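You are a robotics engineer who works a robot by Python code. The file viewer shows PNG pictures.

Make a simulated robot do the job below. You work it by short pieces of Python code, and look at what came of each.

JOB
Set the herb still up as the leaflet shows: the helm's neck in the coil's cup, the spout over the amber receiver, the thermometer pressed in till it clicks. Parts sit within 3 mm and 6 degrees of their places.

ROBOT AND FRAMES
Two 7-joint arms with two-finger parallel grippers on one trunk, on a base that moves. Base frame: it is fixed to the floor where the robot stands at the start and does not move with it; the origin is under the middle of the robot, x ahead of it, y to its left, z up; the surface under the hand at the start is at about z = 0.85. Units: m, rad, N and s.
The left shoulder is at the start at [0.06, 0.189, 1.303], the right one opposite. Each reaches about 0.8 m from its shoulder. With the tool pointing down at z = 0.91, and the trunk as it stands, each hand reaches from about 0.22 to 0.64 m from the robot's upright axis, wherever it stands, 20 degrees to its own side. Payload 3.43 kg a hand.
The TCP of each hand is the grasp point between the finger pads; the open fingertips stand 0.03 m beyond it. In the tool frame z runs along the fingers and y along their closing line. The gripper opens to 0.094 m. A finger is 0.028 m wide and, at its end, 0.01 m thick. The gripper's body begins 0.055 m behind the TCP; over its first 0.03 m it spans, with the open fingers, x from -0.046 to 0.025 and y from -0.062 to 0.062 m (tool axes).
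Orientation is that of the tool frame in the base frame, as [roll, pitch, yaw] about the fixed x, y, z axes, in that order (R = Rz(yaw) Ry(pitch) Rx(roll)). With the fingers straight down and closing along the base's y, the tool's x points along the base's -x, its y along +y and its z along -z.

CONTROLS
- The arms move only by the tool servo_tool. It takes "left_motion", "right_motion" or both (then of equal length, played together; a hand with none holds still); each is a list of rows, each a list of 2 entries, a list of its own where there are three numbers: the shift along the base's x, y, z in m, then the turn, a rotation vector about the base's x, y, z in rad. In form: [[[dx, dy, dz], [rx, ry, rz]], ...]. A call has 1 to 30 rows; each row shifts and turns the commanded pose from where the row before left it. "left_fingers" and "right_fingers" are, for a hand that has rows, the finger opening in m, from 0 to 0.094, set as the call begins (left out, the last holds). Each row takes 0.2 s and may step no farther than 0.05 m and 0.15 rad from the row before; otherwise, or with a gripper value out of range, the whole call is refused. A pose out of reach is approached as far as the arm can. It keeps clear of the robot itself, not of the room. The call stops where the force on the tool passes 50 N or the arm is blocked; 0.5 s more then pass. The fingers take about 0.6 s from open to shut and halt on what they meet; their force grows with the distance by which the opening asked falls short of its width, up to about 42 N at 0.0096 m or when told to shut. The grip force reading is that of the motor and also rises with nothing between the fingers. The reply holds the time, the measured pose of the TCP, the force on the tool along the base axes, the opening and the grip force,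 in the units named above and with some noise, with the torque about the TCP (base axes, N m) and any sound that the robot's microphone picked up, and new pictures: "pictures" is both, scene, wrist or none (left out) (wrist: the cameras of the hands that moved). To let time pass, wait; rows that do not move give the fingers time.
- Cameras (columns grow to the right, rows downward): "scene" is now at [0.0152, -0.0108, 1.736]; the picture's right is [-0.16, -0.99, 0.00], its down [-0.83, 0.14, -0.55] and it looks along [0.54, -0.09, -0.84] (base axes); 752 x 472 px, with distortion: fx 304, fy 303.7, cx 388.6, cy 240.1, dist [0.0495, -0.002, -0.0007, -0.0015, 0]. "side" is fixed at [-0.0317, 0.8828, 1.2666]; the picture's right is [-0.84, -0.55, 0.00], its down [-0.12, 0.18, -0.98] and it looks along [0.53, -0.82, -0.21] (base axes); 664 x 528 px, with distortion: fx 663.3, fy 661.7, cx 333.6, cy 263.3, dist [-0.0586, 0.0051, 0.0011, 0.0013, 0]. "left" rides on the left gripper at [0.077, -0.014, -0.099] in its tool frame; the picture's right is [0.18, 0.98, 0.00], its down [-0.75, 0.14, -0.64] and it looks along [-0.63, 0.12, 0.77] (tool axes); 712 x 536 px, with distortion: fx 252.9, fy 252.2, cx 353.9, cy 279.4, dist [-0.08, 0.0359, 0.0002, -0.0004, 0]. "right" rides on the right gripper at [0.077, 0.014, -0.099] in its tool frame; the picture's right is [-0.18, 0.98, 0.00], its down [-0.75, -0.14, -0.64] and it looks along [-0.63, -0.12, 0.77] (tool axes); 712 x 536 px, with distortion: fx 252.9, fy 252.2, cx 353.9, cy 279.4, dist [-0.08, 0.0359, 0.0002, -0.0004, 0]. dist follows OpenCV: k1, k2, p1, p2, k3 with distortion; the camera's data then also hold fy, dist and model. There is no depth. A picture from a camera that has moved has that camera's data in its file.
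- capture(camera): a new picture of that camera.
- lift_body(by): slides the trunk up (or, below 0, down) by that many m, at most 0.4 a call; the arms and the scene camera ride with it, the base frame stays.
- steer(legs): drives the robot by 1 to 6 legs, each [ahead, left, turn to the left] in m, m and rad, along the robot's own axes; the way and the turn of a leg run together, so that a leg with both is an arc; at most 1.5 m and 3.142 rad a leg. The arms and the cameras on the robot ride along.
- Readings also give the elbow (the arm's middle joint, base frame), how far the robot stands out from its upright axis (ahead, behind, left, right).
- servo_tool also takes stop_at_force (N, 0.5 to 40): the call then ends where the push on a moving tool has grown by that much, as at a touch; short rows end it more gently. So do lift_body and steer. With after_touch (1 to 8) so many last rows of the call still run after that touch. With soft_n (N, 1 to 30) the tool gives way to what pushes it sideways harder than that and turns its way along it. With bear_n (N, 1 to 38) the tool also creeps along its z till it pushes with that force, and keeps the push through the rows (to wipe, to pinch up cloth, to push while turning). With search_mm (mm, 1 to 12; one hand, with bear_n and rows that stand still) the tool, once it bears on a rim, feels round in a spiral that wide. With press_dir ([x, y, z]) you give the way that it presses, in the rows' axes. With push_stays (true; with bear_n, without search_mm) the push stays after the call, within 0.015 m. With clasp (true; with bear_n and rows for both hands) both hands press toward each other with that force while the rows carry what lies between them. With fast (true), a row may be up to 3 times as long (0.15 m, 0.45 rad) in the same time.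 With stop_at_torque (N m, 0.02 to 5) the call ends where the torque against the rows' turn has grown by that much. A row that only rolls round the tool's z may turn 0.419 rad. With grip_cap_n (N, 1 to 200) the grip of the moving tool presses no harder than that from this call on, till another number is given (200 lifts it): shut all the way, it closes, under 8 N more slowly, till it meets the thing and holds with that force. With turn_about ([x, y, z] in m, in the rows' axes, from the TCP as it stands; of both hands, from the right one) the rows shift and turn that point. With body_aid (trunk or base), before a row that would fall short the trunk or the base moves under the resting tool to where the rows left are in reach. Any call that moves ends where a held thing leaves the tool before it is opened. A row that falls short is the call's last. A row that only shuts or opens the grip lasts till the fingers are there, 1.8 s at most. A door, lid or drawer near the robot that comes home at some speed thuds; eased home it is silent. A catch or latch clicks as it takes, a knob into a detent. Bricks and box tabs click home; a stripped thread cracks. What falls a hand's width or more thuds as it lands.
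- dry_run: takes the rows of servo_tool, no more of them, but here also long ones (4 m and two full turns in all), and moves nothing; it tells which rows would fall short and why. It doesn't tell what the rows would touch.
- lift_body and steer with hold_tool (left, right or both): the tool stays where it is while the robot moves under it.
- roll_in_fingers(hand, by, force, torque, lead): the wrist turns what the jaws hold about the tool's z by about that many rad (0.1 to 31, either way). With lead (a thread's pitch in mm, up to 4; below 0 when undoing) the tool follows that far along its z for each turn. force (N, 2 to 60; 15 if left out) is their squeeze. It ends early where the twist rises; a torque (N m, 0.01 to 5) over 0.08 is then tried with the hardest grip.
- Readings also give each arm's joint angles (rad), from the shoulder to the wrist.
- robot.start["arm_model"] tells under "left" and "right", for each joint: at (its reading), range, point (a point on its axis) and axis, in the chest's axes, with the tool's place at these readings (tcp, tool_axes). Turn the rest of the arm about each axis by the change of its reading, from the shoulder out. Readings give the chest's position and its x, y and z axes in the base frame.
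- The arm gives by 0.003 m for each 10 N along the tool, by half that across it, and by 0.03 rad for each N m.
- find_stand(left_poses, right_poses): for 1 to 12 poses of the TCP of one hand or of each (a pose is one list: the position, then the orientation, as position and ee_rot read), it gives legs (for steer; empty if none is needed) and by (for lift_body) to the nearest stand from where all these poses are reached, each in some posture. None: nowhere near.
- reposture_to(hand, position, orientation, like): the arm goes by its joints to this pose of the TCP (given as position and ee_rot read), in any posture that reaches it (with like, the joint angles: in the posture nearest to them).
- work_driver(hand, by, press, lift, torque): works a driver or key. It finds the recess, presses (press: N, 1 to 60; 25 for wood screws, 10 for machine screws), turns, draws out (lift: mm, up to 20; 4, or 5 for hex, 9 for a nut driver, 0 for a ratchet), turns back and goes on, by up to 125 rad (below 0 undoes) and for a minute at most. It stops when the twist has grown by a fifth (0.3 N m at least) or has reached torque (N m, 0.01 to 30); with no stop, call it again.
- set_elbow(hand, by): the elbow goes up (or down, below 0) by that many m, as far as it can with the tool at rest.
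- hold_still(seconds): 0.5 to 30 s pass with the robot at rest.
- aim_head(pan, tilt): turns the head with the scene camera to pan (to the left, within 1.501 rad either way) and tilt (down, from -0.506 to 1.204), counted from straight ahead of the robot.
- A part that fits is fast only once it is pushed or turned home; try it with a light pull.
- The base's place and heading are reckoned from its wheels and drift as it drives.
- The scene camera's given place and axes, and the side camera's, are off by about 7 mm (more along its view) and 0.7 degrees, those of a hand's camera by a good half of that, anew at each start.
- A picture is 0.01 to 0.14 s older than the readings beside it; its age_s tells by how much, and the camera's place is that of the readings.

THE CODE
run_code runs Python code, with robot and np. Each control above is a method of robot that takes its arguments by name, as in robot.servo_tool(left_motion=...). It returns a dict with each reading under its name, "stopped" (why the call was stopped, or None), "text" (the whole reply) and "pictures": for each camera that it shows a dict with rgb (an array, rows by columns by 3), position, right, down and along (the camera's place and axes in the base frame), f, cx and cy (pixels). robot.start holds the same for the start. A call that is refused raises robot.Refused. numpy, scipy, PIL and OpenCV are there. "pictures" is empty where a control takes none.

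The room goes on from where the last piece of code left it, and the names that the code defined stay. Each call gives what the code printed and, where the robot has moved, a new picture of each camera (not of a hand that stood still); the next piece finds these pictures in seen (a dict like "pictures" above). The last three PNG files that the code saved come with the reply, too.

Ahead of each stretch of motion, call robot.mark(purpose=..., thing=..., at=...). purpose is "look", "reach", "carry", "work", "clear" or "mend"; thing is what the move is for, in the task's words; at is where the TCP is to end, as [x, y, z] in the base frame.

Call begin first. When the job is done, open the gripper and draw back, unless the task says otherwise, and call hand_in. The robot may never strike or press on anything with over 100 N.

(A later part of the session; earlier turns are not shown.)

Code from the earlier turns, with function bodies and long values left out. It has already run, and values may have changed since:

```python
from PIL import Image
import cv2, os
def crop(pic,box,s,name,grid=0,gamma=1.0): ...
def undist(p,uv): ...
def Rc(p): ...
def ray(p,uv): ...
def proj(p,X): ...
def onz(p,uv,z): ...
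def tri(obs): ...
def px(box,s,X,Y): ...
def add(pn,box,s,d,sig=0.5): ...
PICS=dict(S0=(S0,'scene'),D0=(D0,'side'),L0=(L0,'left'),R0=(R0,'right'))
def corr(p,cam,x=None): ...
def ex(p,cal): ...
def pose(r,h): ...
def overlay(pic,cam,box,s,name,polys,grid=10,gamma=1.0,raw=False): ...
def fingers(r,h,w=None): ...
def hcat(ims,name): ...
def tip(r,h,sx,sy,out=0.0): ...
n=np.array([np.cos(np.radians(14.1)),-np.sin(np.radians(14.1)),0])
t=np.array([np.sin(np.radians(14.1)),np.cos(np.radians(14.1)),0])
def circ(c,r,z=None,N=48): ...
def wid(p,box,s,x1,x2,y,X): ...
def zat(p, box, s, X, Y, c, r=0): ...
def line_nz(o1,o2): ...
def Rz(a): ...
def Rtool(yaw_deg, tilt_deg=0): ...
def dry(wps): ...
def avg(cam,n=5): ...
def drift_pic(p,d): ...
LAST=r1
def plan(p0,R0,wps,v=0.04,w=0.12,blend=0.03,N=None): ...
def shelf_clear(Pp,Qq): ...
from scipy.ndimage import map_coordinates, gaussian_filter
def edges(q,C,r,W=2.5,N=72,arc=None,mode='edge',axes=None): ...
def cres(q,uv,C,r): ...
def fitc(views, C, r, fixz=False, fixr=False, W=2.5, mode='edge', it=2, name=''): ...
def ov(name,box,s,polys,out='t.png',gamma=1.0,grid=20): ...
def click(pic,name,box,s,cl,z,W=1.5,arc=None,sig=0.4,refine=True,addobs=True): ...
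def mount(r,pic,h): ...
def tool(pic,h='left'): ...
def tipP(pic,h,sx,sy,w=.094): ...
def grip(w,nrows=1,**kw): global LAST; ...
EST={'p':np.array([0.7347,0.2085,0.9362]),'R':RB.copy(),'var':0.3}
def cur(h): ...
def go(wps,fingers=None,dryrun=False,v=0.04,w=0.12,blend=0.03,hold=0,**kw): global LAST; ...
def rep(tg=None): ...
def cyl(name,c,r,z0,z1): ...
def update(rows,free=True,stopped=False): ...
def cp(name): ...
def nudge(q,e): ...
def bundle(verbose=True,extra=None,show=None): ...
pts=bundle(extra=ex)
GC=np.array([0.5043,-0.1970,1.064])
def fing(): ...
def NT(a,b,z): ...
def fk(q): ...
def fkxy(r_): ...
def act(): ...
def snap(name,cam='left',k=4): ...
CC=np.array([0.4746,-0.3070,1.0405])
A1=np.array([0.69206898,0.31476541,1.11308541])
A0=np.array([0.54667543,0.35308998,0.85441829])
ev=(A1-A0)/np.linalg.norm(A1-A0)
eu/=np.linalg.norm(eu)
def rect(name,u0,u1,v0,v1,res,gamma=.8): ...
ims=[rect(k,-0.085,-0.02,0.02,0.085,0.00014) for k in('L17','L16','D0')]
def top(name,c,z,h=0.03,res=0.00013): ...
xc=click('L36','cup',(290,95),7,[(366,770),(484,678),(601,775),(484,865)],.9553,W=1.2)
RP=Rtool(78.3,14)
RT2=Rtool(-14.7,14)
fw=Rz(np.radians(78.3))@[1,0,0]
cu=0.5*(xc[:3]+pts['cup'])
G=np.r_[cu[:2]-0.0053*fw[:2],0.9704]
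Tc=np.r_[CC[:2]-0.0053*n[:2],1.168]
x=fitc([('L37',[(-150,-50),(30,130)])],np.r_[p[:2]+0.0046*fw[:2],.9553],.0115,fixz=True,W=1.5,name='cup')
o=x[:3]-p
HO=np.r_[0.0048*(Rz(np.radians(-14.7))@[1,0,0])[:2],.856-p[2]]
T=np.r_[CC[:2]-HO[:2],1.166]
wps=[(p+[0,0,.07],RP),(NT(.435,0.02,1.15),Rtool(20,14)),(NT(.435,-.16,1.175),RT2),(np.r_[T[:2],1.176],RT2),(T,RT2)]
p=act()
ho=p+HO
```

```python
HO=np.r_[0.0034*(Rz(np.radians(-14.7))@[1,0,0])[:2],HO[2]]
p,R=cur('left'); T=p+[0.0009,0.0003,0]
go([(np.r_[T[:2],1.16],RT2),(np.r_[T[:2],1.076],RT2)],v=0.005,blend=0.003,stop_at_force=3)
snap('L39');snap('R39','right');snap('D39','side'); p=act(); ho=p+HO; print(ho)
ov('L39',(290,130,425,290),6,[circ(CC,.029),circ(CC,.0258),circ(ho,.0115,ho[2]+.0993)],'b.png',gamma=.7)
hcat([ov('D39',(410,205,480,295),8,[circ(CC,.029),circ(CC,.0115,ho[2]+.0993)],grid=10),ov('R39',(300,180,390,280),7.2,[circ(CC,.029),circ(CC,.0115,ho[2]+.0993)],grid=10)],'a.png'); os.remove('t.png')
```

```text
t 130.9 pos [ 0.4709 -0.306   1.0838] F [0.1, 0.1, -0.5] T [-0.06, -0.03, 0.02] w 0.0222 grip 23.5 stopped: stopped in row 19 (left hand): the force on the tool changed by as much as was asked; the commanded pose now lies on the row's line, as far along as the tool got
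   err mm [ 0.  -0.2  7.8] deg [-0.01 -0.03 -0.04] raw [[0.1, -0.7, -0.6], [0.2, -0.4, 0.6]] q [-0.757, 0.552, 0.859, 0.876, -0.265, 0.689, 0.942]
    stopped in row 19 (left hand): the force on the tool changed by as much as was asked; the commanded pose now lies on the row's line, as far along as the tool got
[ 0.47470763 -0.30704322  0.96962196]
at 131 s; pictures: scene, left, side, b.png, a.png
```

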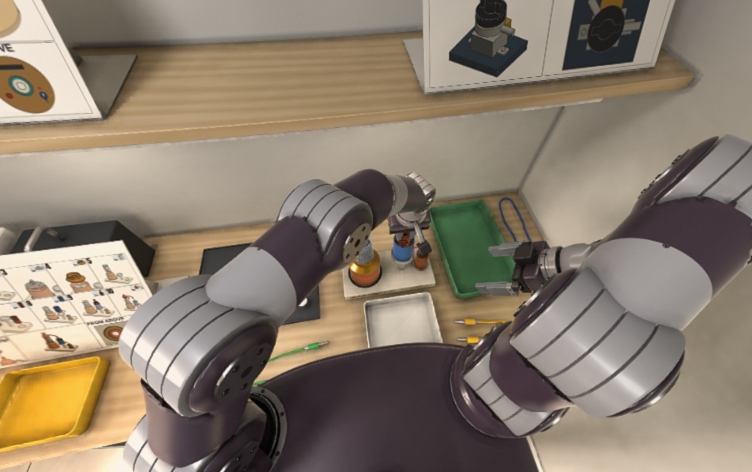

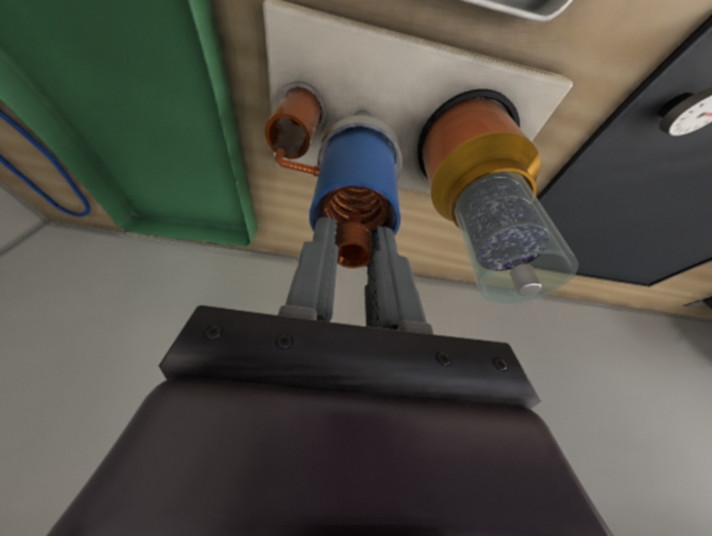

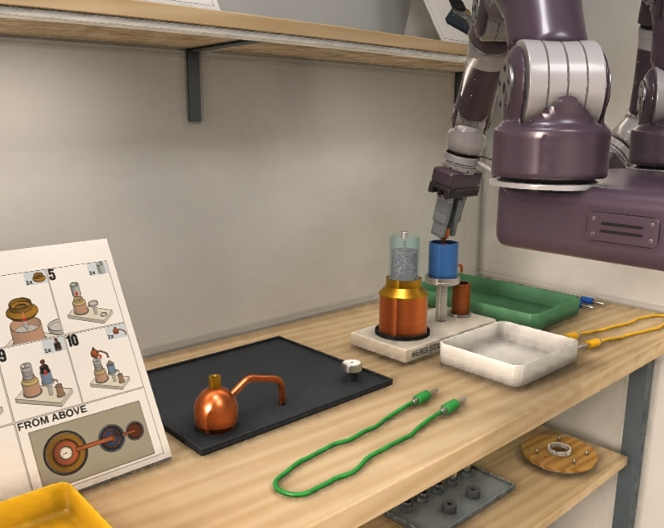

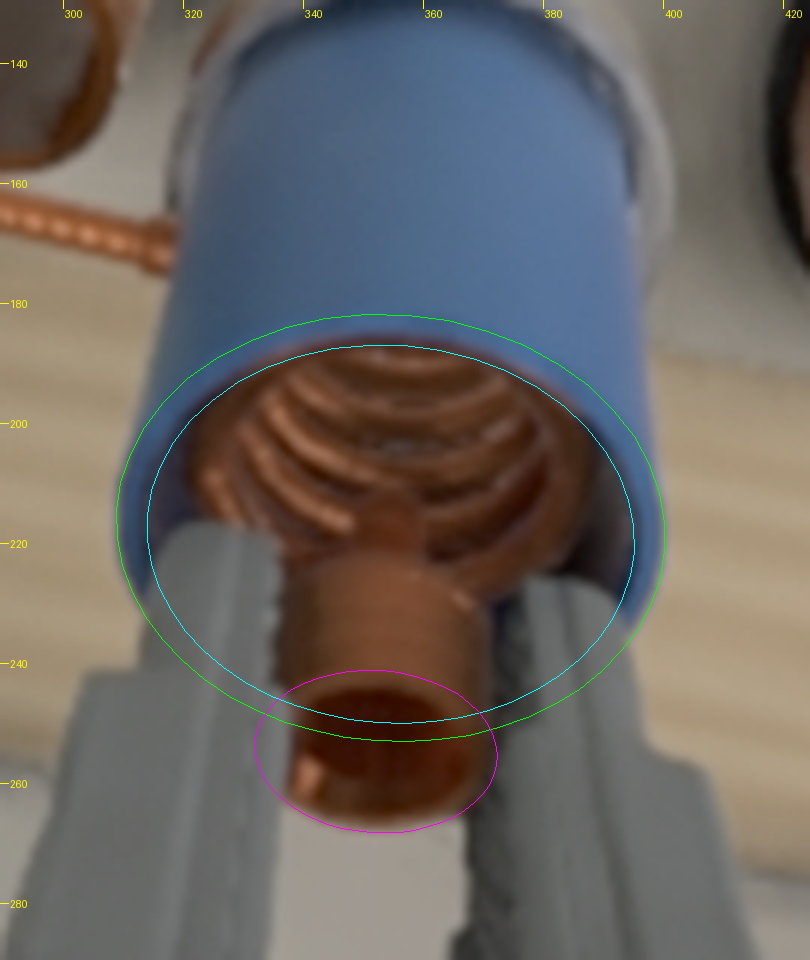

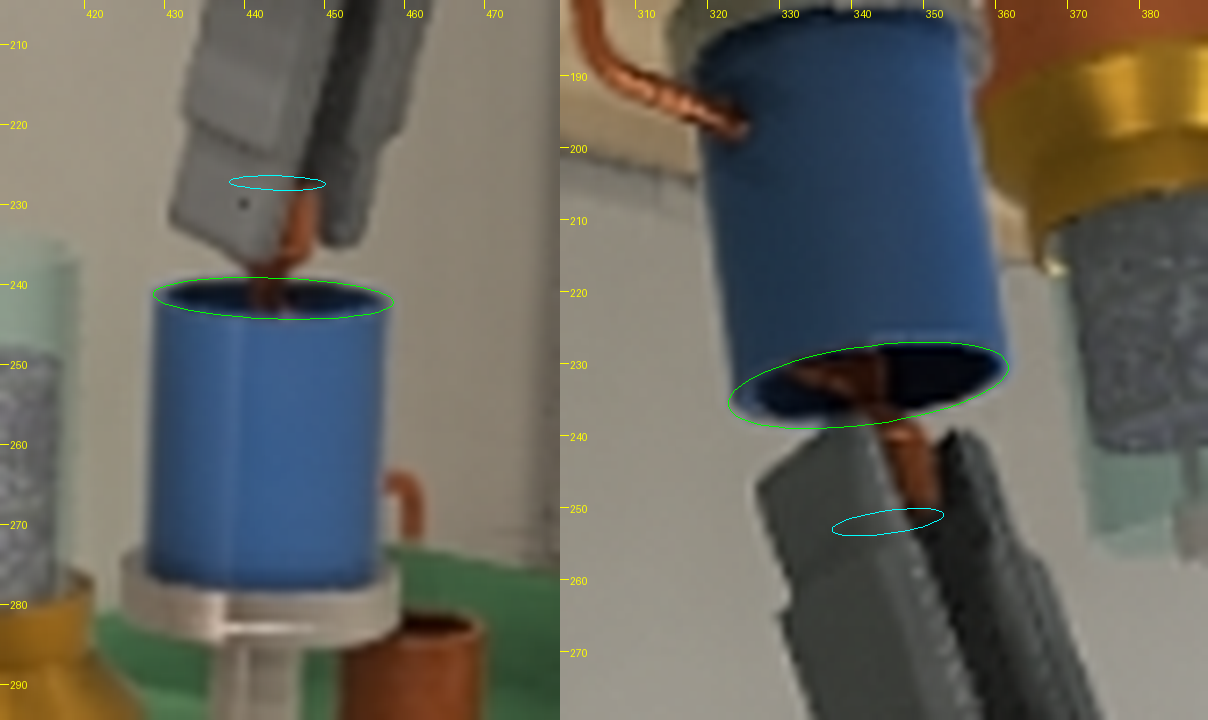

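```python
robot.mark(purpose="clear",thing="coil",at=[0.4709,-0.306,1.125])
grip(0.04)
hm=pts['helm']; p,R=cur('left'); RH=Rtool(75.4)
robot.mark(purpose="reach",thing="helm",at=[float(hm[0]),float(hm[1]),0.899])
wps=[(p+[0,0,0.042],RT2),(NT(.435,-.14,1.125),Rtool(0,11)),(NT(.435,0.08,1.09),Rtool(35,5)),(np.r_[hm[:2]-0.03*t[:2],1.01],RH),(np.r_[hm[:2],0.99],RH)]
go(wps+[(np.r_[hm[:2],0.899],RH)],blend=0.022,dryrun=True)
go(wps,blend=0.022)
snap('L40');snap('D40','side');snap('R40','right')
ov('L40',(290,10,430,250),4.5,[circ(hm,.008),circ(hm,.029,.866),circ(hm,.029,.888),[pts['neck']]],'a.png',gamma=.8)
hcat([ov('D40',(380,210,490,320),6,[circ(CC,.029),circ(CC,.0115,1.068)],grid=10),ov('R40',(275,155,415,275),5.5,[circ(CC,.029),circ(CC,.0115,1.068)],grid=10)],'b.png'); os.remove('t.png')
```

```text
t 131.4 pos [ 0.4709 -0.306   1.0838] F [0.2, -0.4, -0.1] T [-0.02, -0.04, 0.0] w 0.0403 grip 0.1 stopped: None
NOT RUN 21 rows; shelf 0.067 every row is in reach
t 136.2 pos [0.5564 0.2592 0.9901] F [0.0, 0.8, -0.2] T [-0.03, 0.01, 0.01] w 0.0403 grip 0.1 stopped: None
   err mm [ 0.3 -0.2  0.1] deg [ 0.02 -0.03  0.  ] raw [[0.0, -0.8, -0.9], [2.5, -1.0, 1.4]] q [0.627, 0.592, 0.946, 1.087, 0.0, 0.515, 0.942]
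at 136 s; pictures: scene, left, side, a.png, b.png
```

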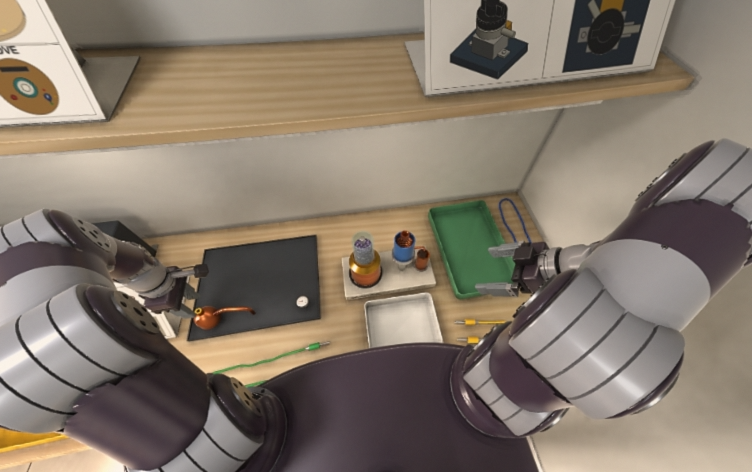

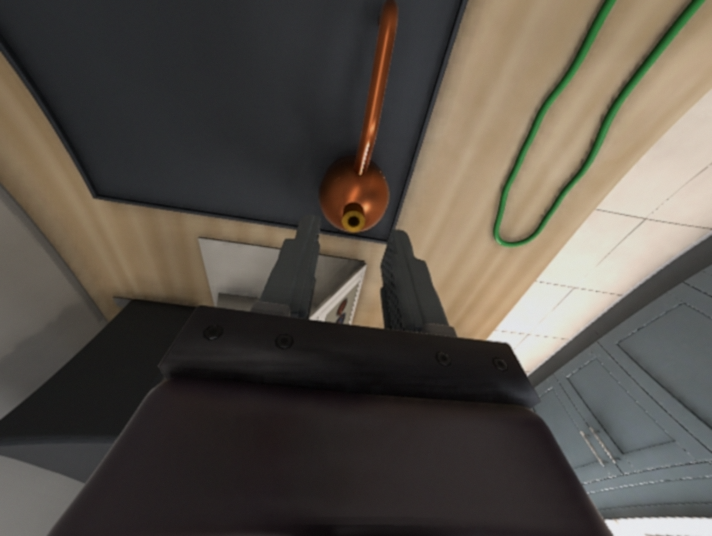

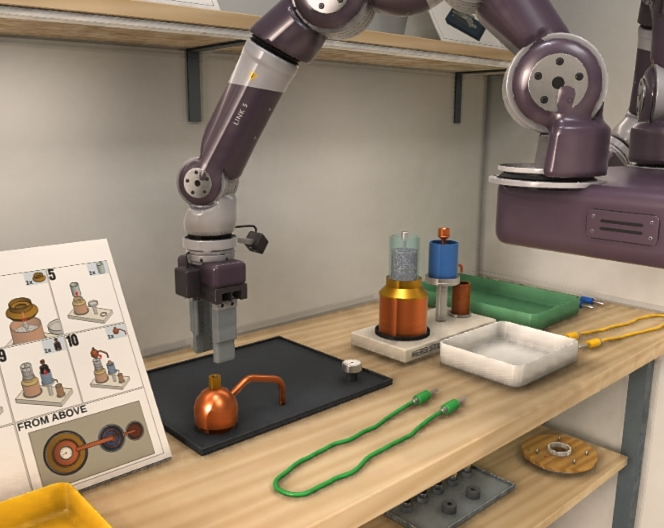

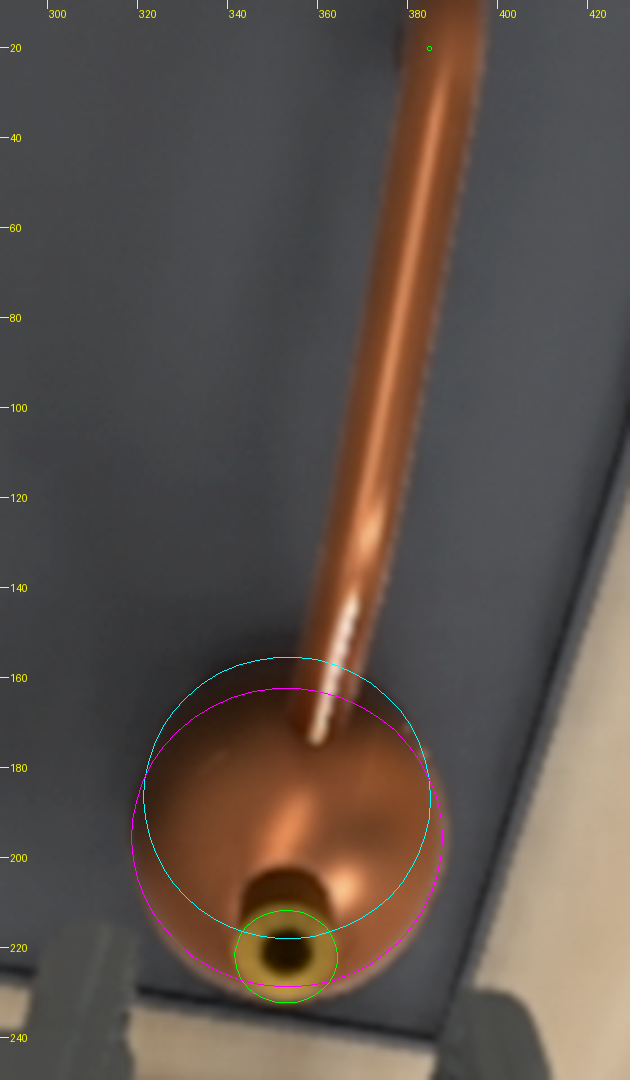

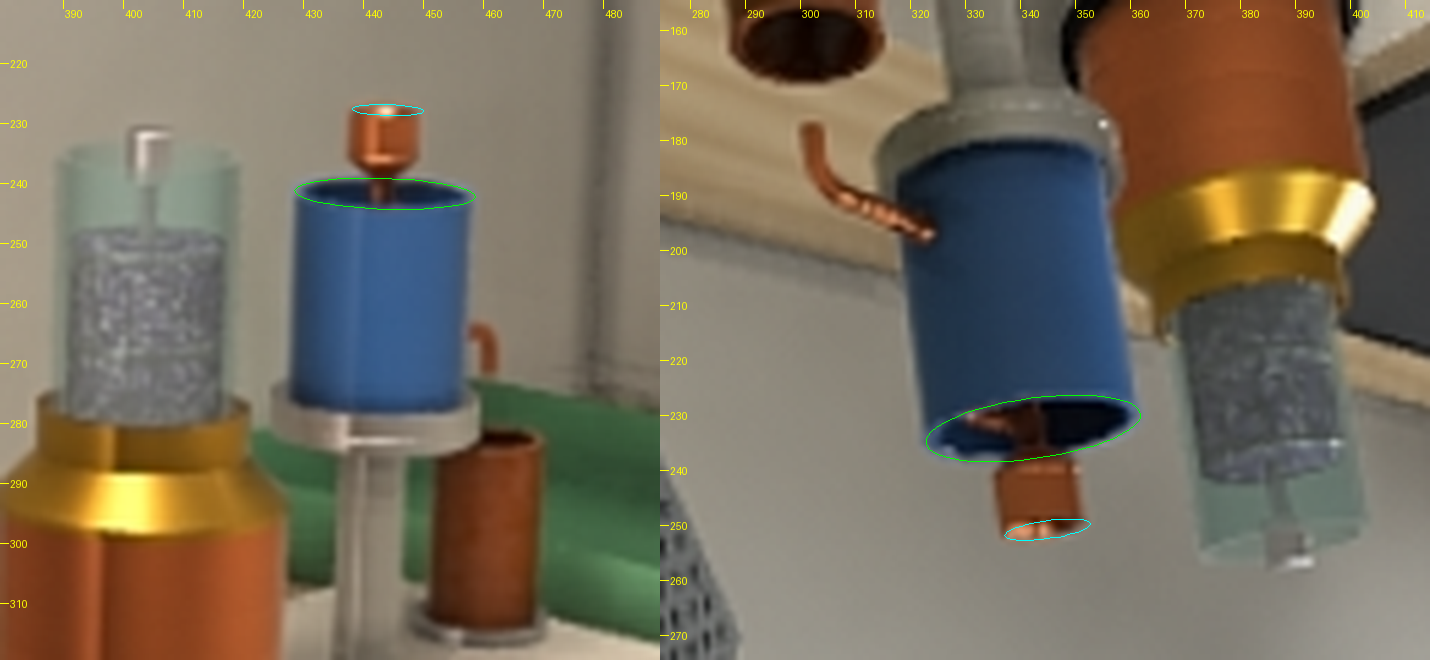

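```python
xh=click('L40','helm',(290,10),4.5,[(236,952),(287,905),(338,952),(287,999)],.9323,W=1.2)
G=np.r_[0.5*(xh[:2]+hm[:2]),0.899]
go([(G,RH)],fingers=0.076,v=0.013)
snap('L41');snap('D41','side'); p=act()
x=fitc(['L41'],np.r_[G[:2],.9323],.008,fixz=True,W=3,name='socket'); print((x[:3]-p)@n,(x[:3]-p)@t)
hcat([ov('L41',(280,130,430,330),4,[circ(x[:3],x[3]),circ(x[:3],.029,.866),circ(x[:3],.029,.888)],gamma=.8),ov('D41',(170,350,300,450),6.5,fing(),grid=10)],'a.png'); os.remove('t.png')
```

```text
helm clicks [0.5558 0.2586 0.9323] 0.016
   refined c [0.5561 0.2583 0.9323] dia 0.0161 n 51 med px 0.09
t 138.4 pos [0.5563 0.259  0.899 ] F [0.2, -0.7, 1.3] T [-0.02, -0.01, -0.01] w 0.0762 grip 0.0 stopped: None
   err mm [ 0.2  0.1 -0. ] deg [0.02 0.01 0.01] raw [[1.0, 1.2, -0.1], [0.7, -0.2, -0.1]] q [0.625, 0.909, 0.909, 0.902, 0.0, 0.419, 0.942]
socket c [0.5562 0.2596 0.9323] dia 0.0162 n 59 med px 0.19
-0.0006479739538425654 0.00015409879375664115
at 138 s; pictures: scene, left, side, a.png
```

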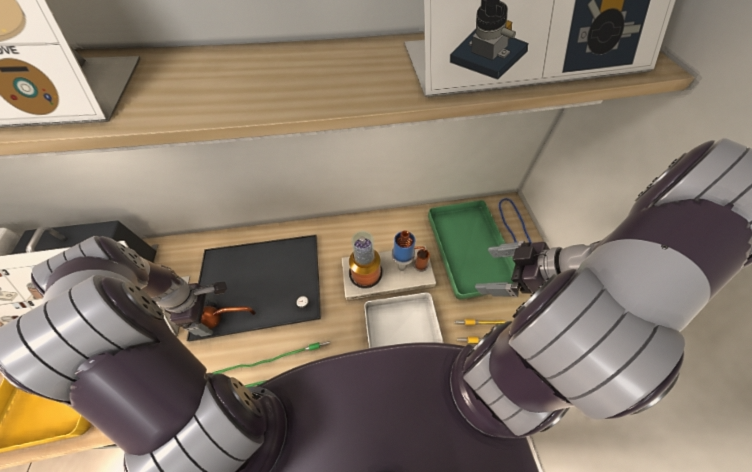

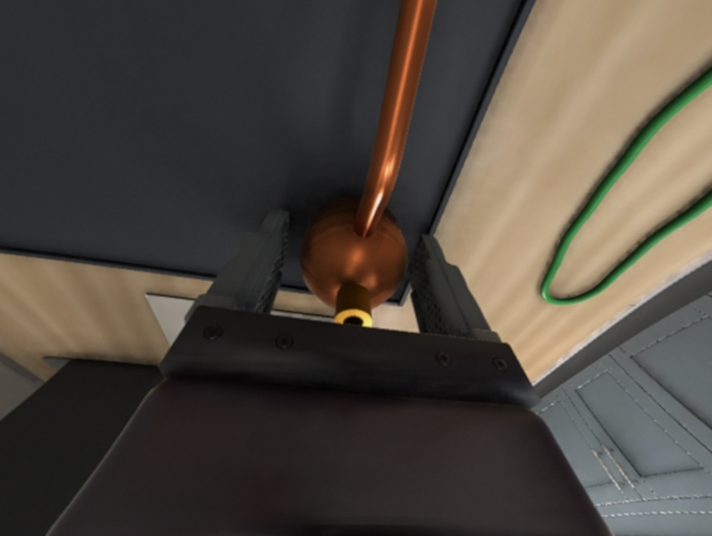

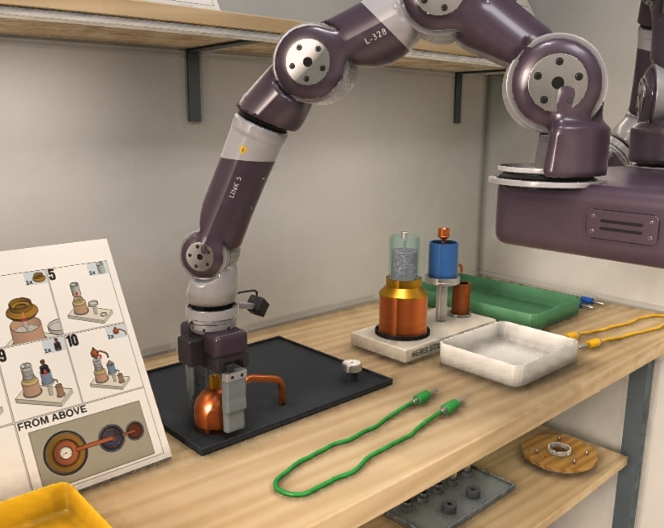

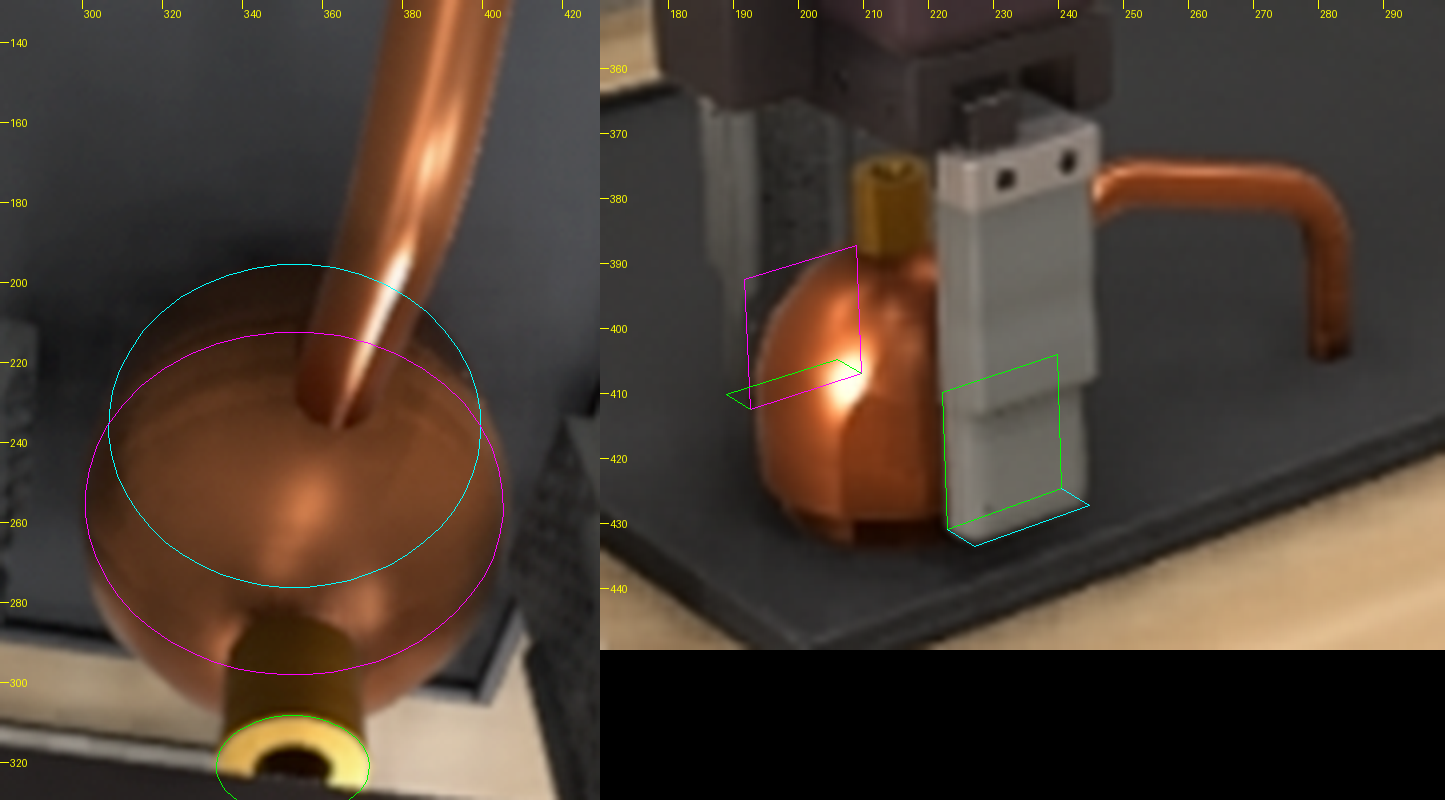

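```python
grip(0.0,grip_cap_n=30)
snap('L42'); p=act()
assert 0.052<LAST['left_gripper_width']<0.062
x=fitc([('L42',[(165,345)])],np.r_[p[:2],.9323],.008,fixz=True,W=2.5,name='socket'); print((x[:3]-p)@n,(x[:3]-p)@t)
HH=np.r_[x[:2]-p[:2],.856-p[2]]
RH2=Rtool(75.4-0.5)
T=np.r_[GC[:2]-HH[:2],1.127]; p,R=cur('left')
wps=[(p+[0,0,.07],RH),(NT(.49,0.16,1.135),RH),(NT(.515,-0.02,1.135),RH2),(np.r_[T[:2],1.132],RH2),(T,RH2)]
robot.mark(purpose="carry",thing="helm",at=[float(T[0]),float(T[1]),1.097])
go(wps,blend=0.03,dryrun=True)
go(wps,blend=0.03,v=0.035)
snap('L43');snap('R43','right');snap('D43','side'); p=act(); hh=p+HH; print('act-cmd',(p-EST['p'])*1e3)
un=Rz(np.radians(-105.1))@[1,0,0]; ne=hh+0.115*un
pl=[circ(hh,.029,hh[2]+.01),circ(GC,.029),circ(ne,.005),circ(CC,.0115,1.068),circ(hh,.008,hh[2]+.0763)]
ov('L43',(280,0,440,330),3.2,pl,'b.png',gamma=.7)
hcat([ov('D43',(380,175,470,260),7.5,pl,grid=10),ov('R43',(320,225,425,320),7,pl,grid=10)],'a.png'); os.remove('t.png')
```

```text
t 139.8 pos [0.5563 0.259  0.899 ] F [0.6, -1.0, 0.0] T [-0.01, 0.05, -0.02] w 0.0592 grip 25.7 stopped: None
socket c [0.5563 0.2585 0.9323] dia 0.0159 n 36 med px 0.1
-0.00016715928201622976 -0.0009804492704787683
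NOT RUN 17 rows; shelf 0.014 every row is in reach
t 144.7 pos [ 0.505  -0.1962  1.1271] F [0.1, 0.5, -1.4] T [0.01, -0.03, -0.02] w 0.0592 grip 24.8 stopped: None
   err mm [ 0.3 -0.1  0.1] deg [ 0.   -0.    0.03] raw [[1.7, -0.0, -0.3], [1.0, -0.9, 0.8]] q [-0.483, 0.428, 0.728, 1.138, 0.002, 0.846, 2.044]
act-cmd [ 1.12675751 -0.00249269  0.10186725]
at 145 s; pictures: scene, left, side, b.png, a.png
```

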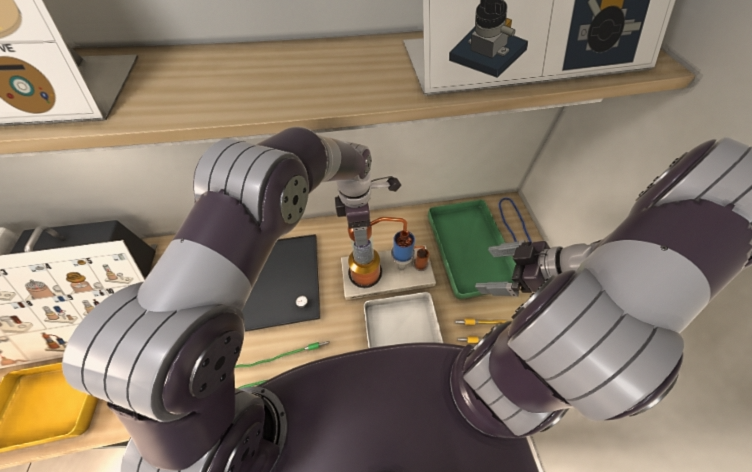

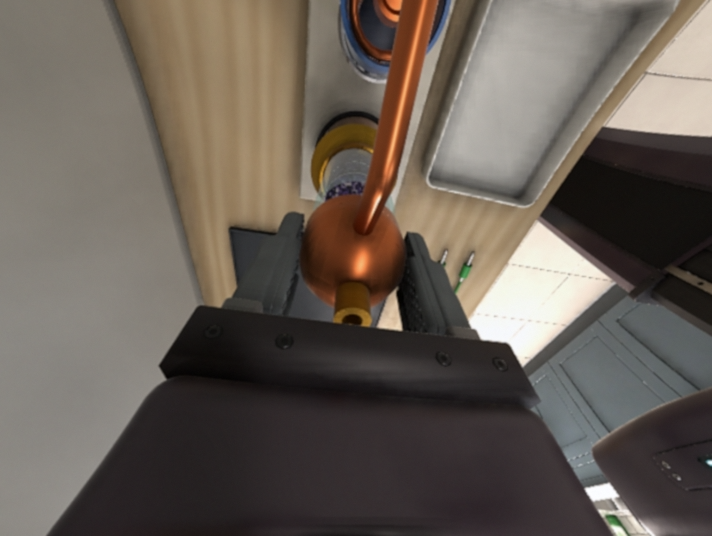

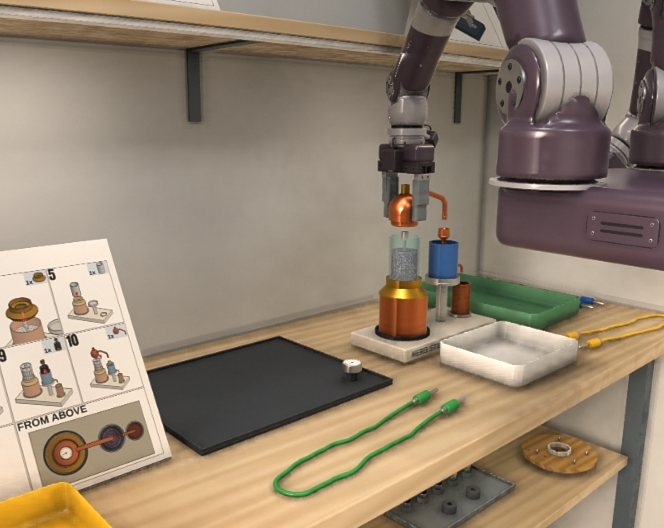

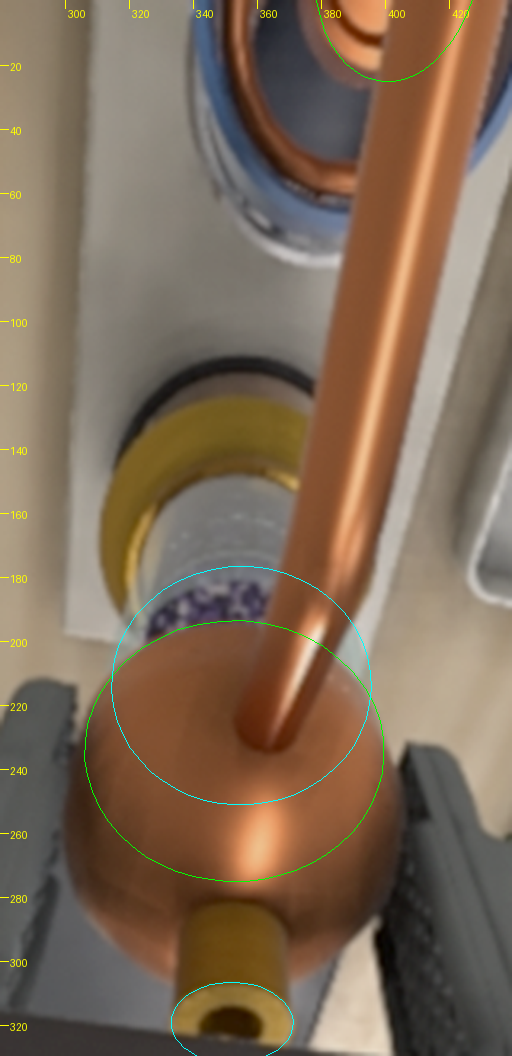

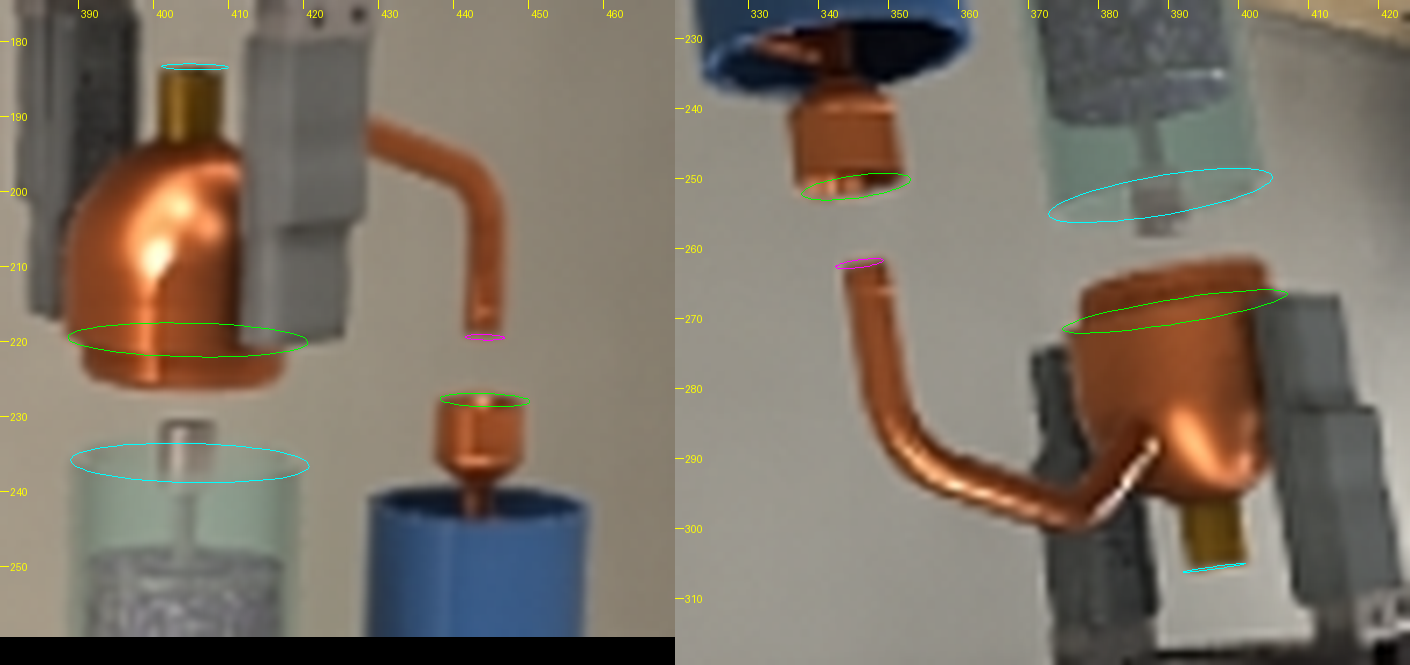

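```python
def sil(name,c,r,z0,z1,W=0.0035):
    q=cp(name); d=np.array(c[:2])-q['position'][:2]; d/=np.linalg.norm(d); s=np.array([-d[1],d[0]])
    img=q['rgb'].astype(float); e=[]
    for sg in(1,-1):
        o=np.arange(-W,W,0.0001); pr=0
        for z in np.linspace(z0,z1,7):
            uv=proj(q,np.c_[np.array(c[:2])+(sg*r+o)[:,None]*s,np.full(len(o),z)])
            pr=pr+np.array([map_coordinates(img[...,k],[uv[:,1],uv[:,0]],order=3,prefilter=False) for k in range(3)]).T
        g=np.linalg.norm(np.gradient(pr,axis=0),axis=1); g=np.clip(g-0.6*g.max(),0,None); e.append(sg*r+(g*o).sum()/g.sum())
    return s,(e[0]+e[1])/2,e[0]-e[1]
def axis2(names,c,r,z0,z1,W=0.0035,lab=''):
    m=[sil(k,c,r,z0,z1,W) for k in names]; A=np.array([a[0] for a in m]); b=np.array([a[1] for a in m])
    x=np.array(c[:2])+np.linalg.lstsq(A,b,rcond=None)[0]; print(lab,x.round(4),'widths',[round(a[2],4) for a in m]); return x
V=['D43','R43']
a_sp=axis2(V,hh,.025,1.087,1.092,lab='spigot')
a_so=axis2(V,hh,.008,1.148,1.158,lab='socket')
a_gl=axis2(V,GC,.0265,1.045,1.058,W=.005,lab='glass')
a_kn=axis2(V,GC,.007,1.068,1.072,lab='knob')
a_ld=axis2(V,GC,.033,.977,.985,lab='collar')
a_ne=axis2(V,ne,.005,1.088,1.10,lab='neck end')
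a_cu=axis2(V,CC,.0113,1.056,1.065,lab='cup')
a_co=axis2(V,CC,.029,1.01,1.03,lab='cooler')
a_di=axis2(['D0','R2'],CC,.034,.964,.970,lab='dish')
print('spigot-glass',(a_sp-a_gl)*1e3,'spigot-collar',(a_sp-a_ld)*1e3,'neck-cup',(a_ne-a_cu)*1e3,'cup-cooler',(a_cu-a_co)*1e3)
xs=fitc([('L43',[(170,240)])],np.r_[GC[:2],.957],.0459,fixz=True,fixr=True,W=3,name='skirt'); print(hh)
ov('L43',(295,100,420,230),8,[circ(xs[:3],xs[3]),circ(GC,.029),circ(GC,.0255),circ(GC,.033,.988)],'b.png',gamma=.9)
```

```text
spigot [ 0.5063 -0.1959] widths [np.float64(0.0488), np.float64(0.0485)]
socket [ 0.5061 -0.1958] widths [np.float64(0.0156), np.float64(0.0152)]
glass [ 0.5052 -0.1967] widths [np.float64(0.0557), np.float64(0.055)]
knob [ 0.5044 -0.1975] widths [np.float64(0.0115), np.float64(0.0133)]
collar [ 0.5045 -0.1961] widths [np.float64(0.0654), np.float64(0.0661)]
neck end [ 0.476  -0.3068] widths [np.float64(0.0097), np.float64(0.0093)]
cup [ 0.4761 -0.3075] widths [np.float64(0.0223), np.float64(0.0223)]
cooler [ 0.4752 -0.307 ] widths [np.float64(0.0562), np.float64(0.057)]
dish [ 0.4754 -0.308 ] widths [np.float64(0.0683), np.float64(0.0649)]
spigot-glass [1.07246072 0.82459079] spigot-collar [1.75441267 0.19163936] neck-cup [-0.05071342  0.70384348] cup-cooler [ 0.86523177 -0.55451988]
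skirt c [ 0.5052 -0.198   0.957 ] dia 0.0918 n 10 med px 0.5
[ 0.5057189  -0.19710098  1.08420885]
at 145 s; pictures: b.png
```

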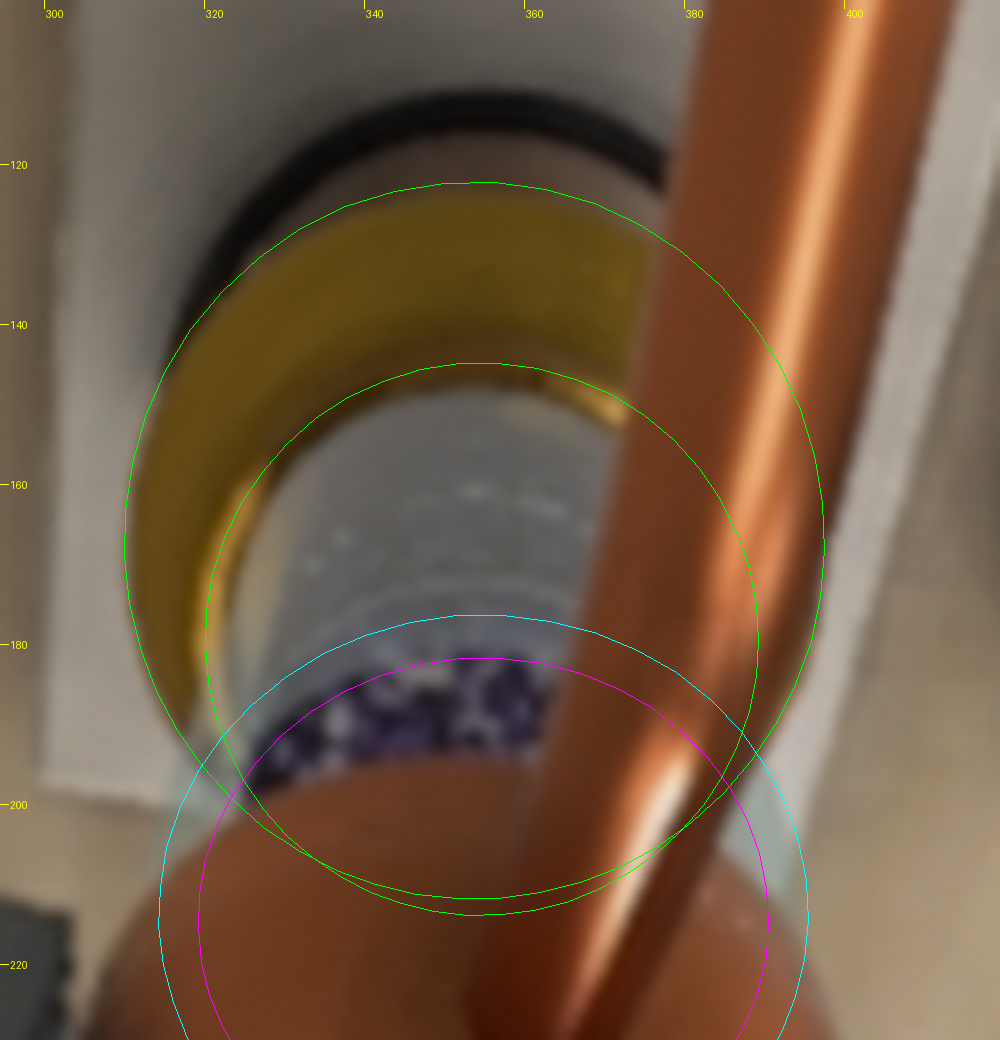

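```python
p,R=cur('left'); T=p+[-0.0003,-0.0005,0]
go([(np.r_[T[:2],1.121],RH2),(np.r_[T[:2],1.092],RH2)],v=0.0035,blend=0.003,stop_at_force=3)
snap('L44');snap('R44','right');snap('D44','side'); p=act(); hh=p+HH; print(hh)
hcat([ov('D44',(380,185,470,270),7.5,[],grid=10),ov('R44',(320,215,425,310),7,[],grid=10)],'a.png'); os.remove('t.png')
```

```text
t 147.5 pos [ 0.505  -0.1965  1.0965] F [0.7, 0.1, 0.1] T [-0.02, 0.06, 0.03] w 0.0592 grip 25.4 stopped: stopped in row 11 (left hand): the force on the tool changed by as much as was asked; the commanded pose now lies on the row's line, as far along as the tool got
   err mm [0.3 0.2 4.5] deg [0.   0.03 0.03] raw [[0.5, 1.4, -0.1], [1.2, -0.3, 0.1]] q [-0.485, 0.48, 0.75, 1.126, 0.002, 0.785, 2.046]
    stopped in row 11 (left hand): the force on the tool changed by as much as was asked; the commanded pose now lies on the row's line, as far along as the tool got
[ 0.50503444 -0.19692096  1.05354101]
at 148 s; pictures: scene, left, side, a.png
```

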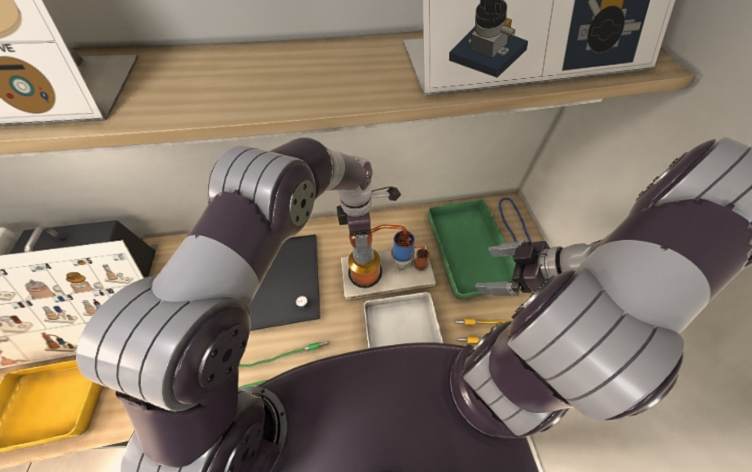

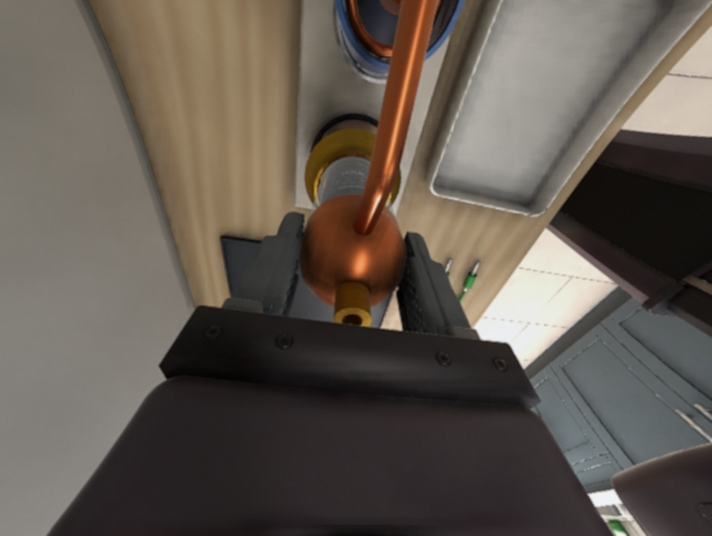

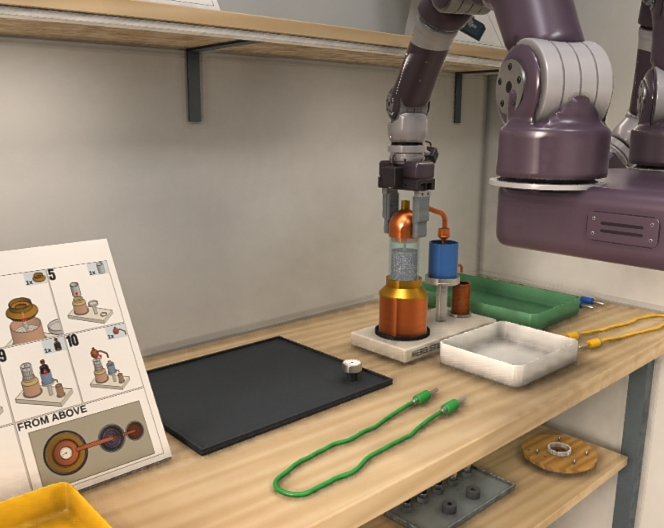

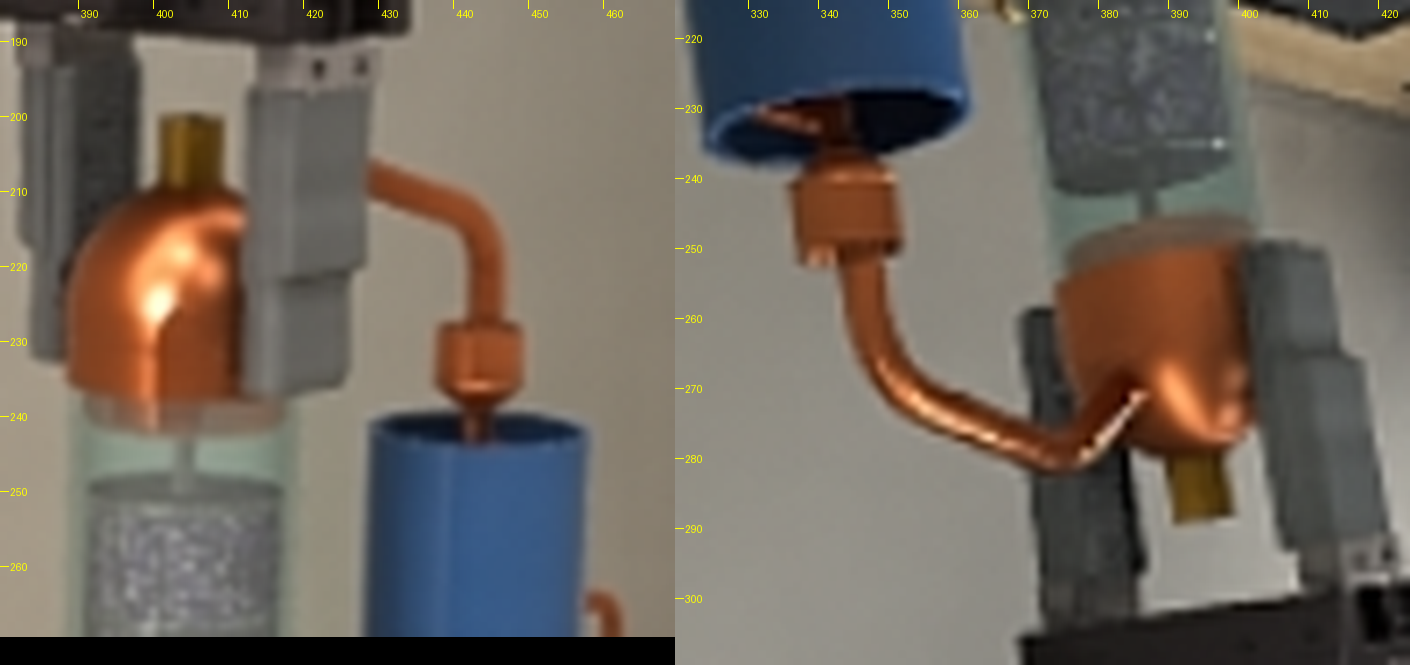

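```python
ims=[rect(k,-0.14,-0.10,0.032,0.072,0.0001) for k in('L16','D0','D44')]
hcat(ims,'a.png')
th=pts['thermo']
hcat([top(k,th,0.8866,h=0.02,res=0.0001) for k in('L7','L23','L37')],'b.png')
rect('D44',-0.16,-0.02,0.025,0.08,0.0001).save('c.png')
```

```text
at 148 s; pictures: a.png, b.png, c.png
```

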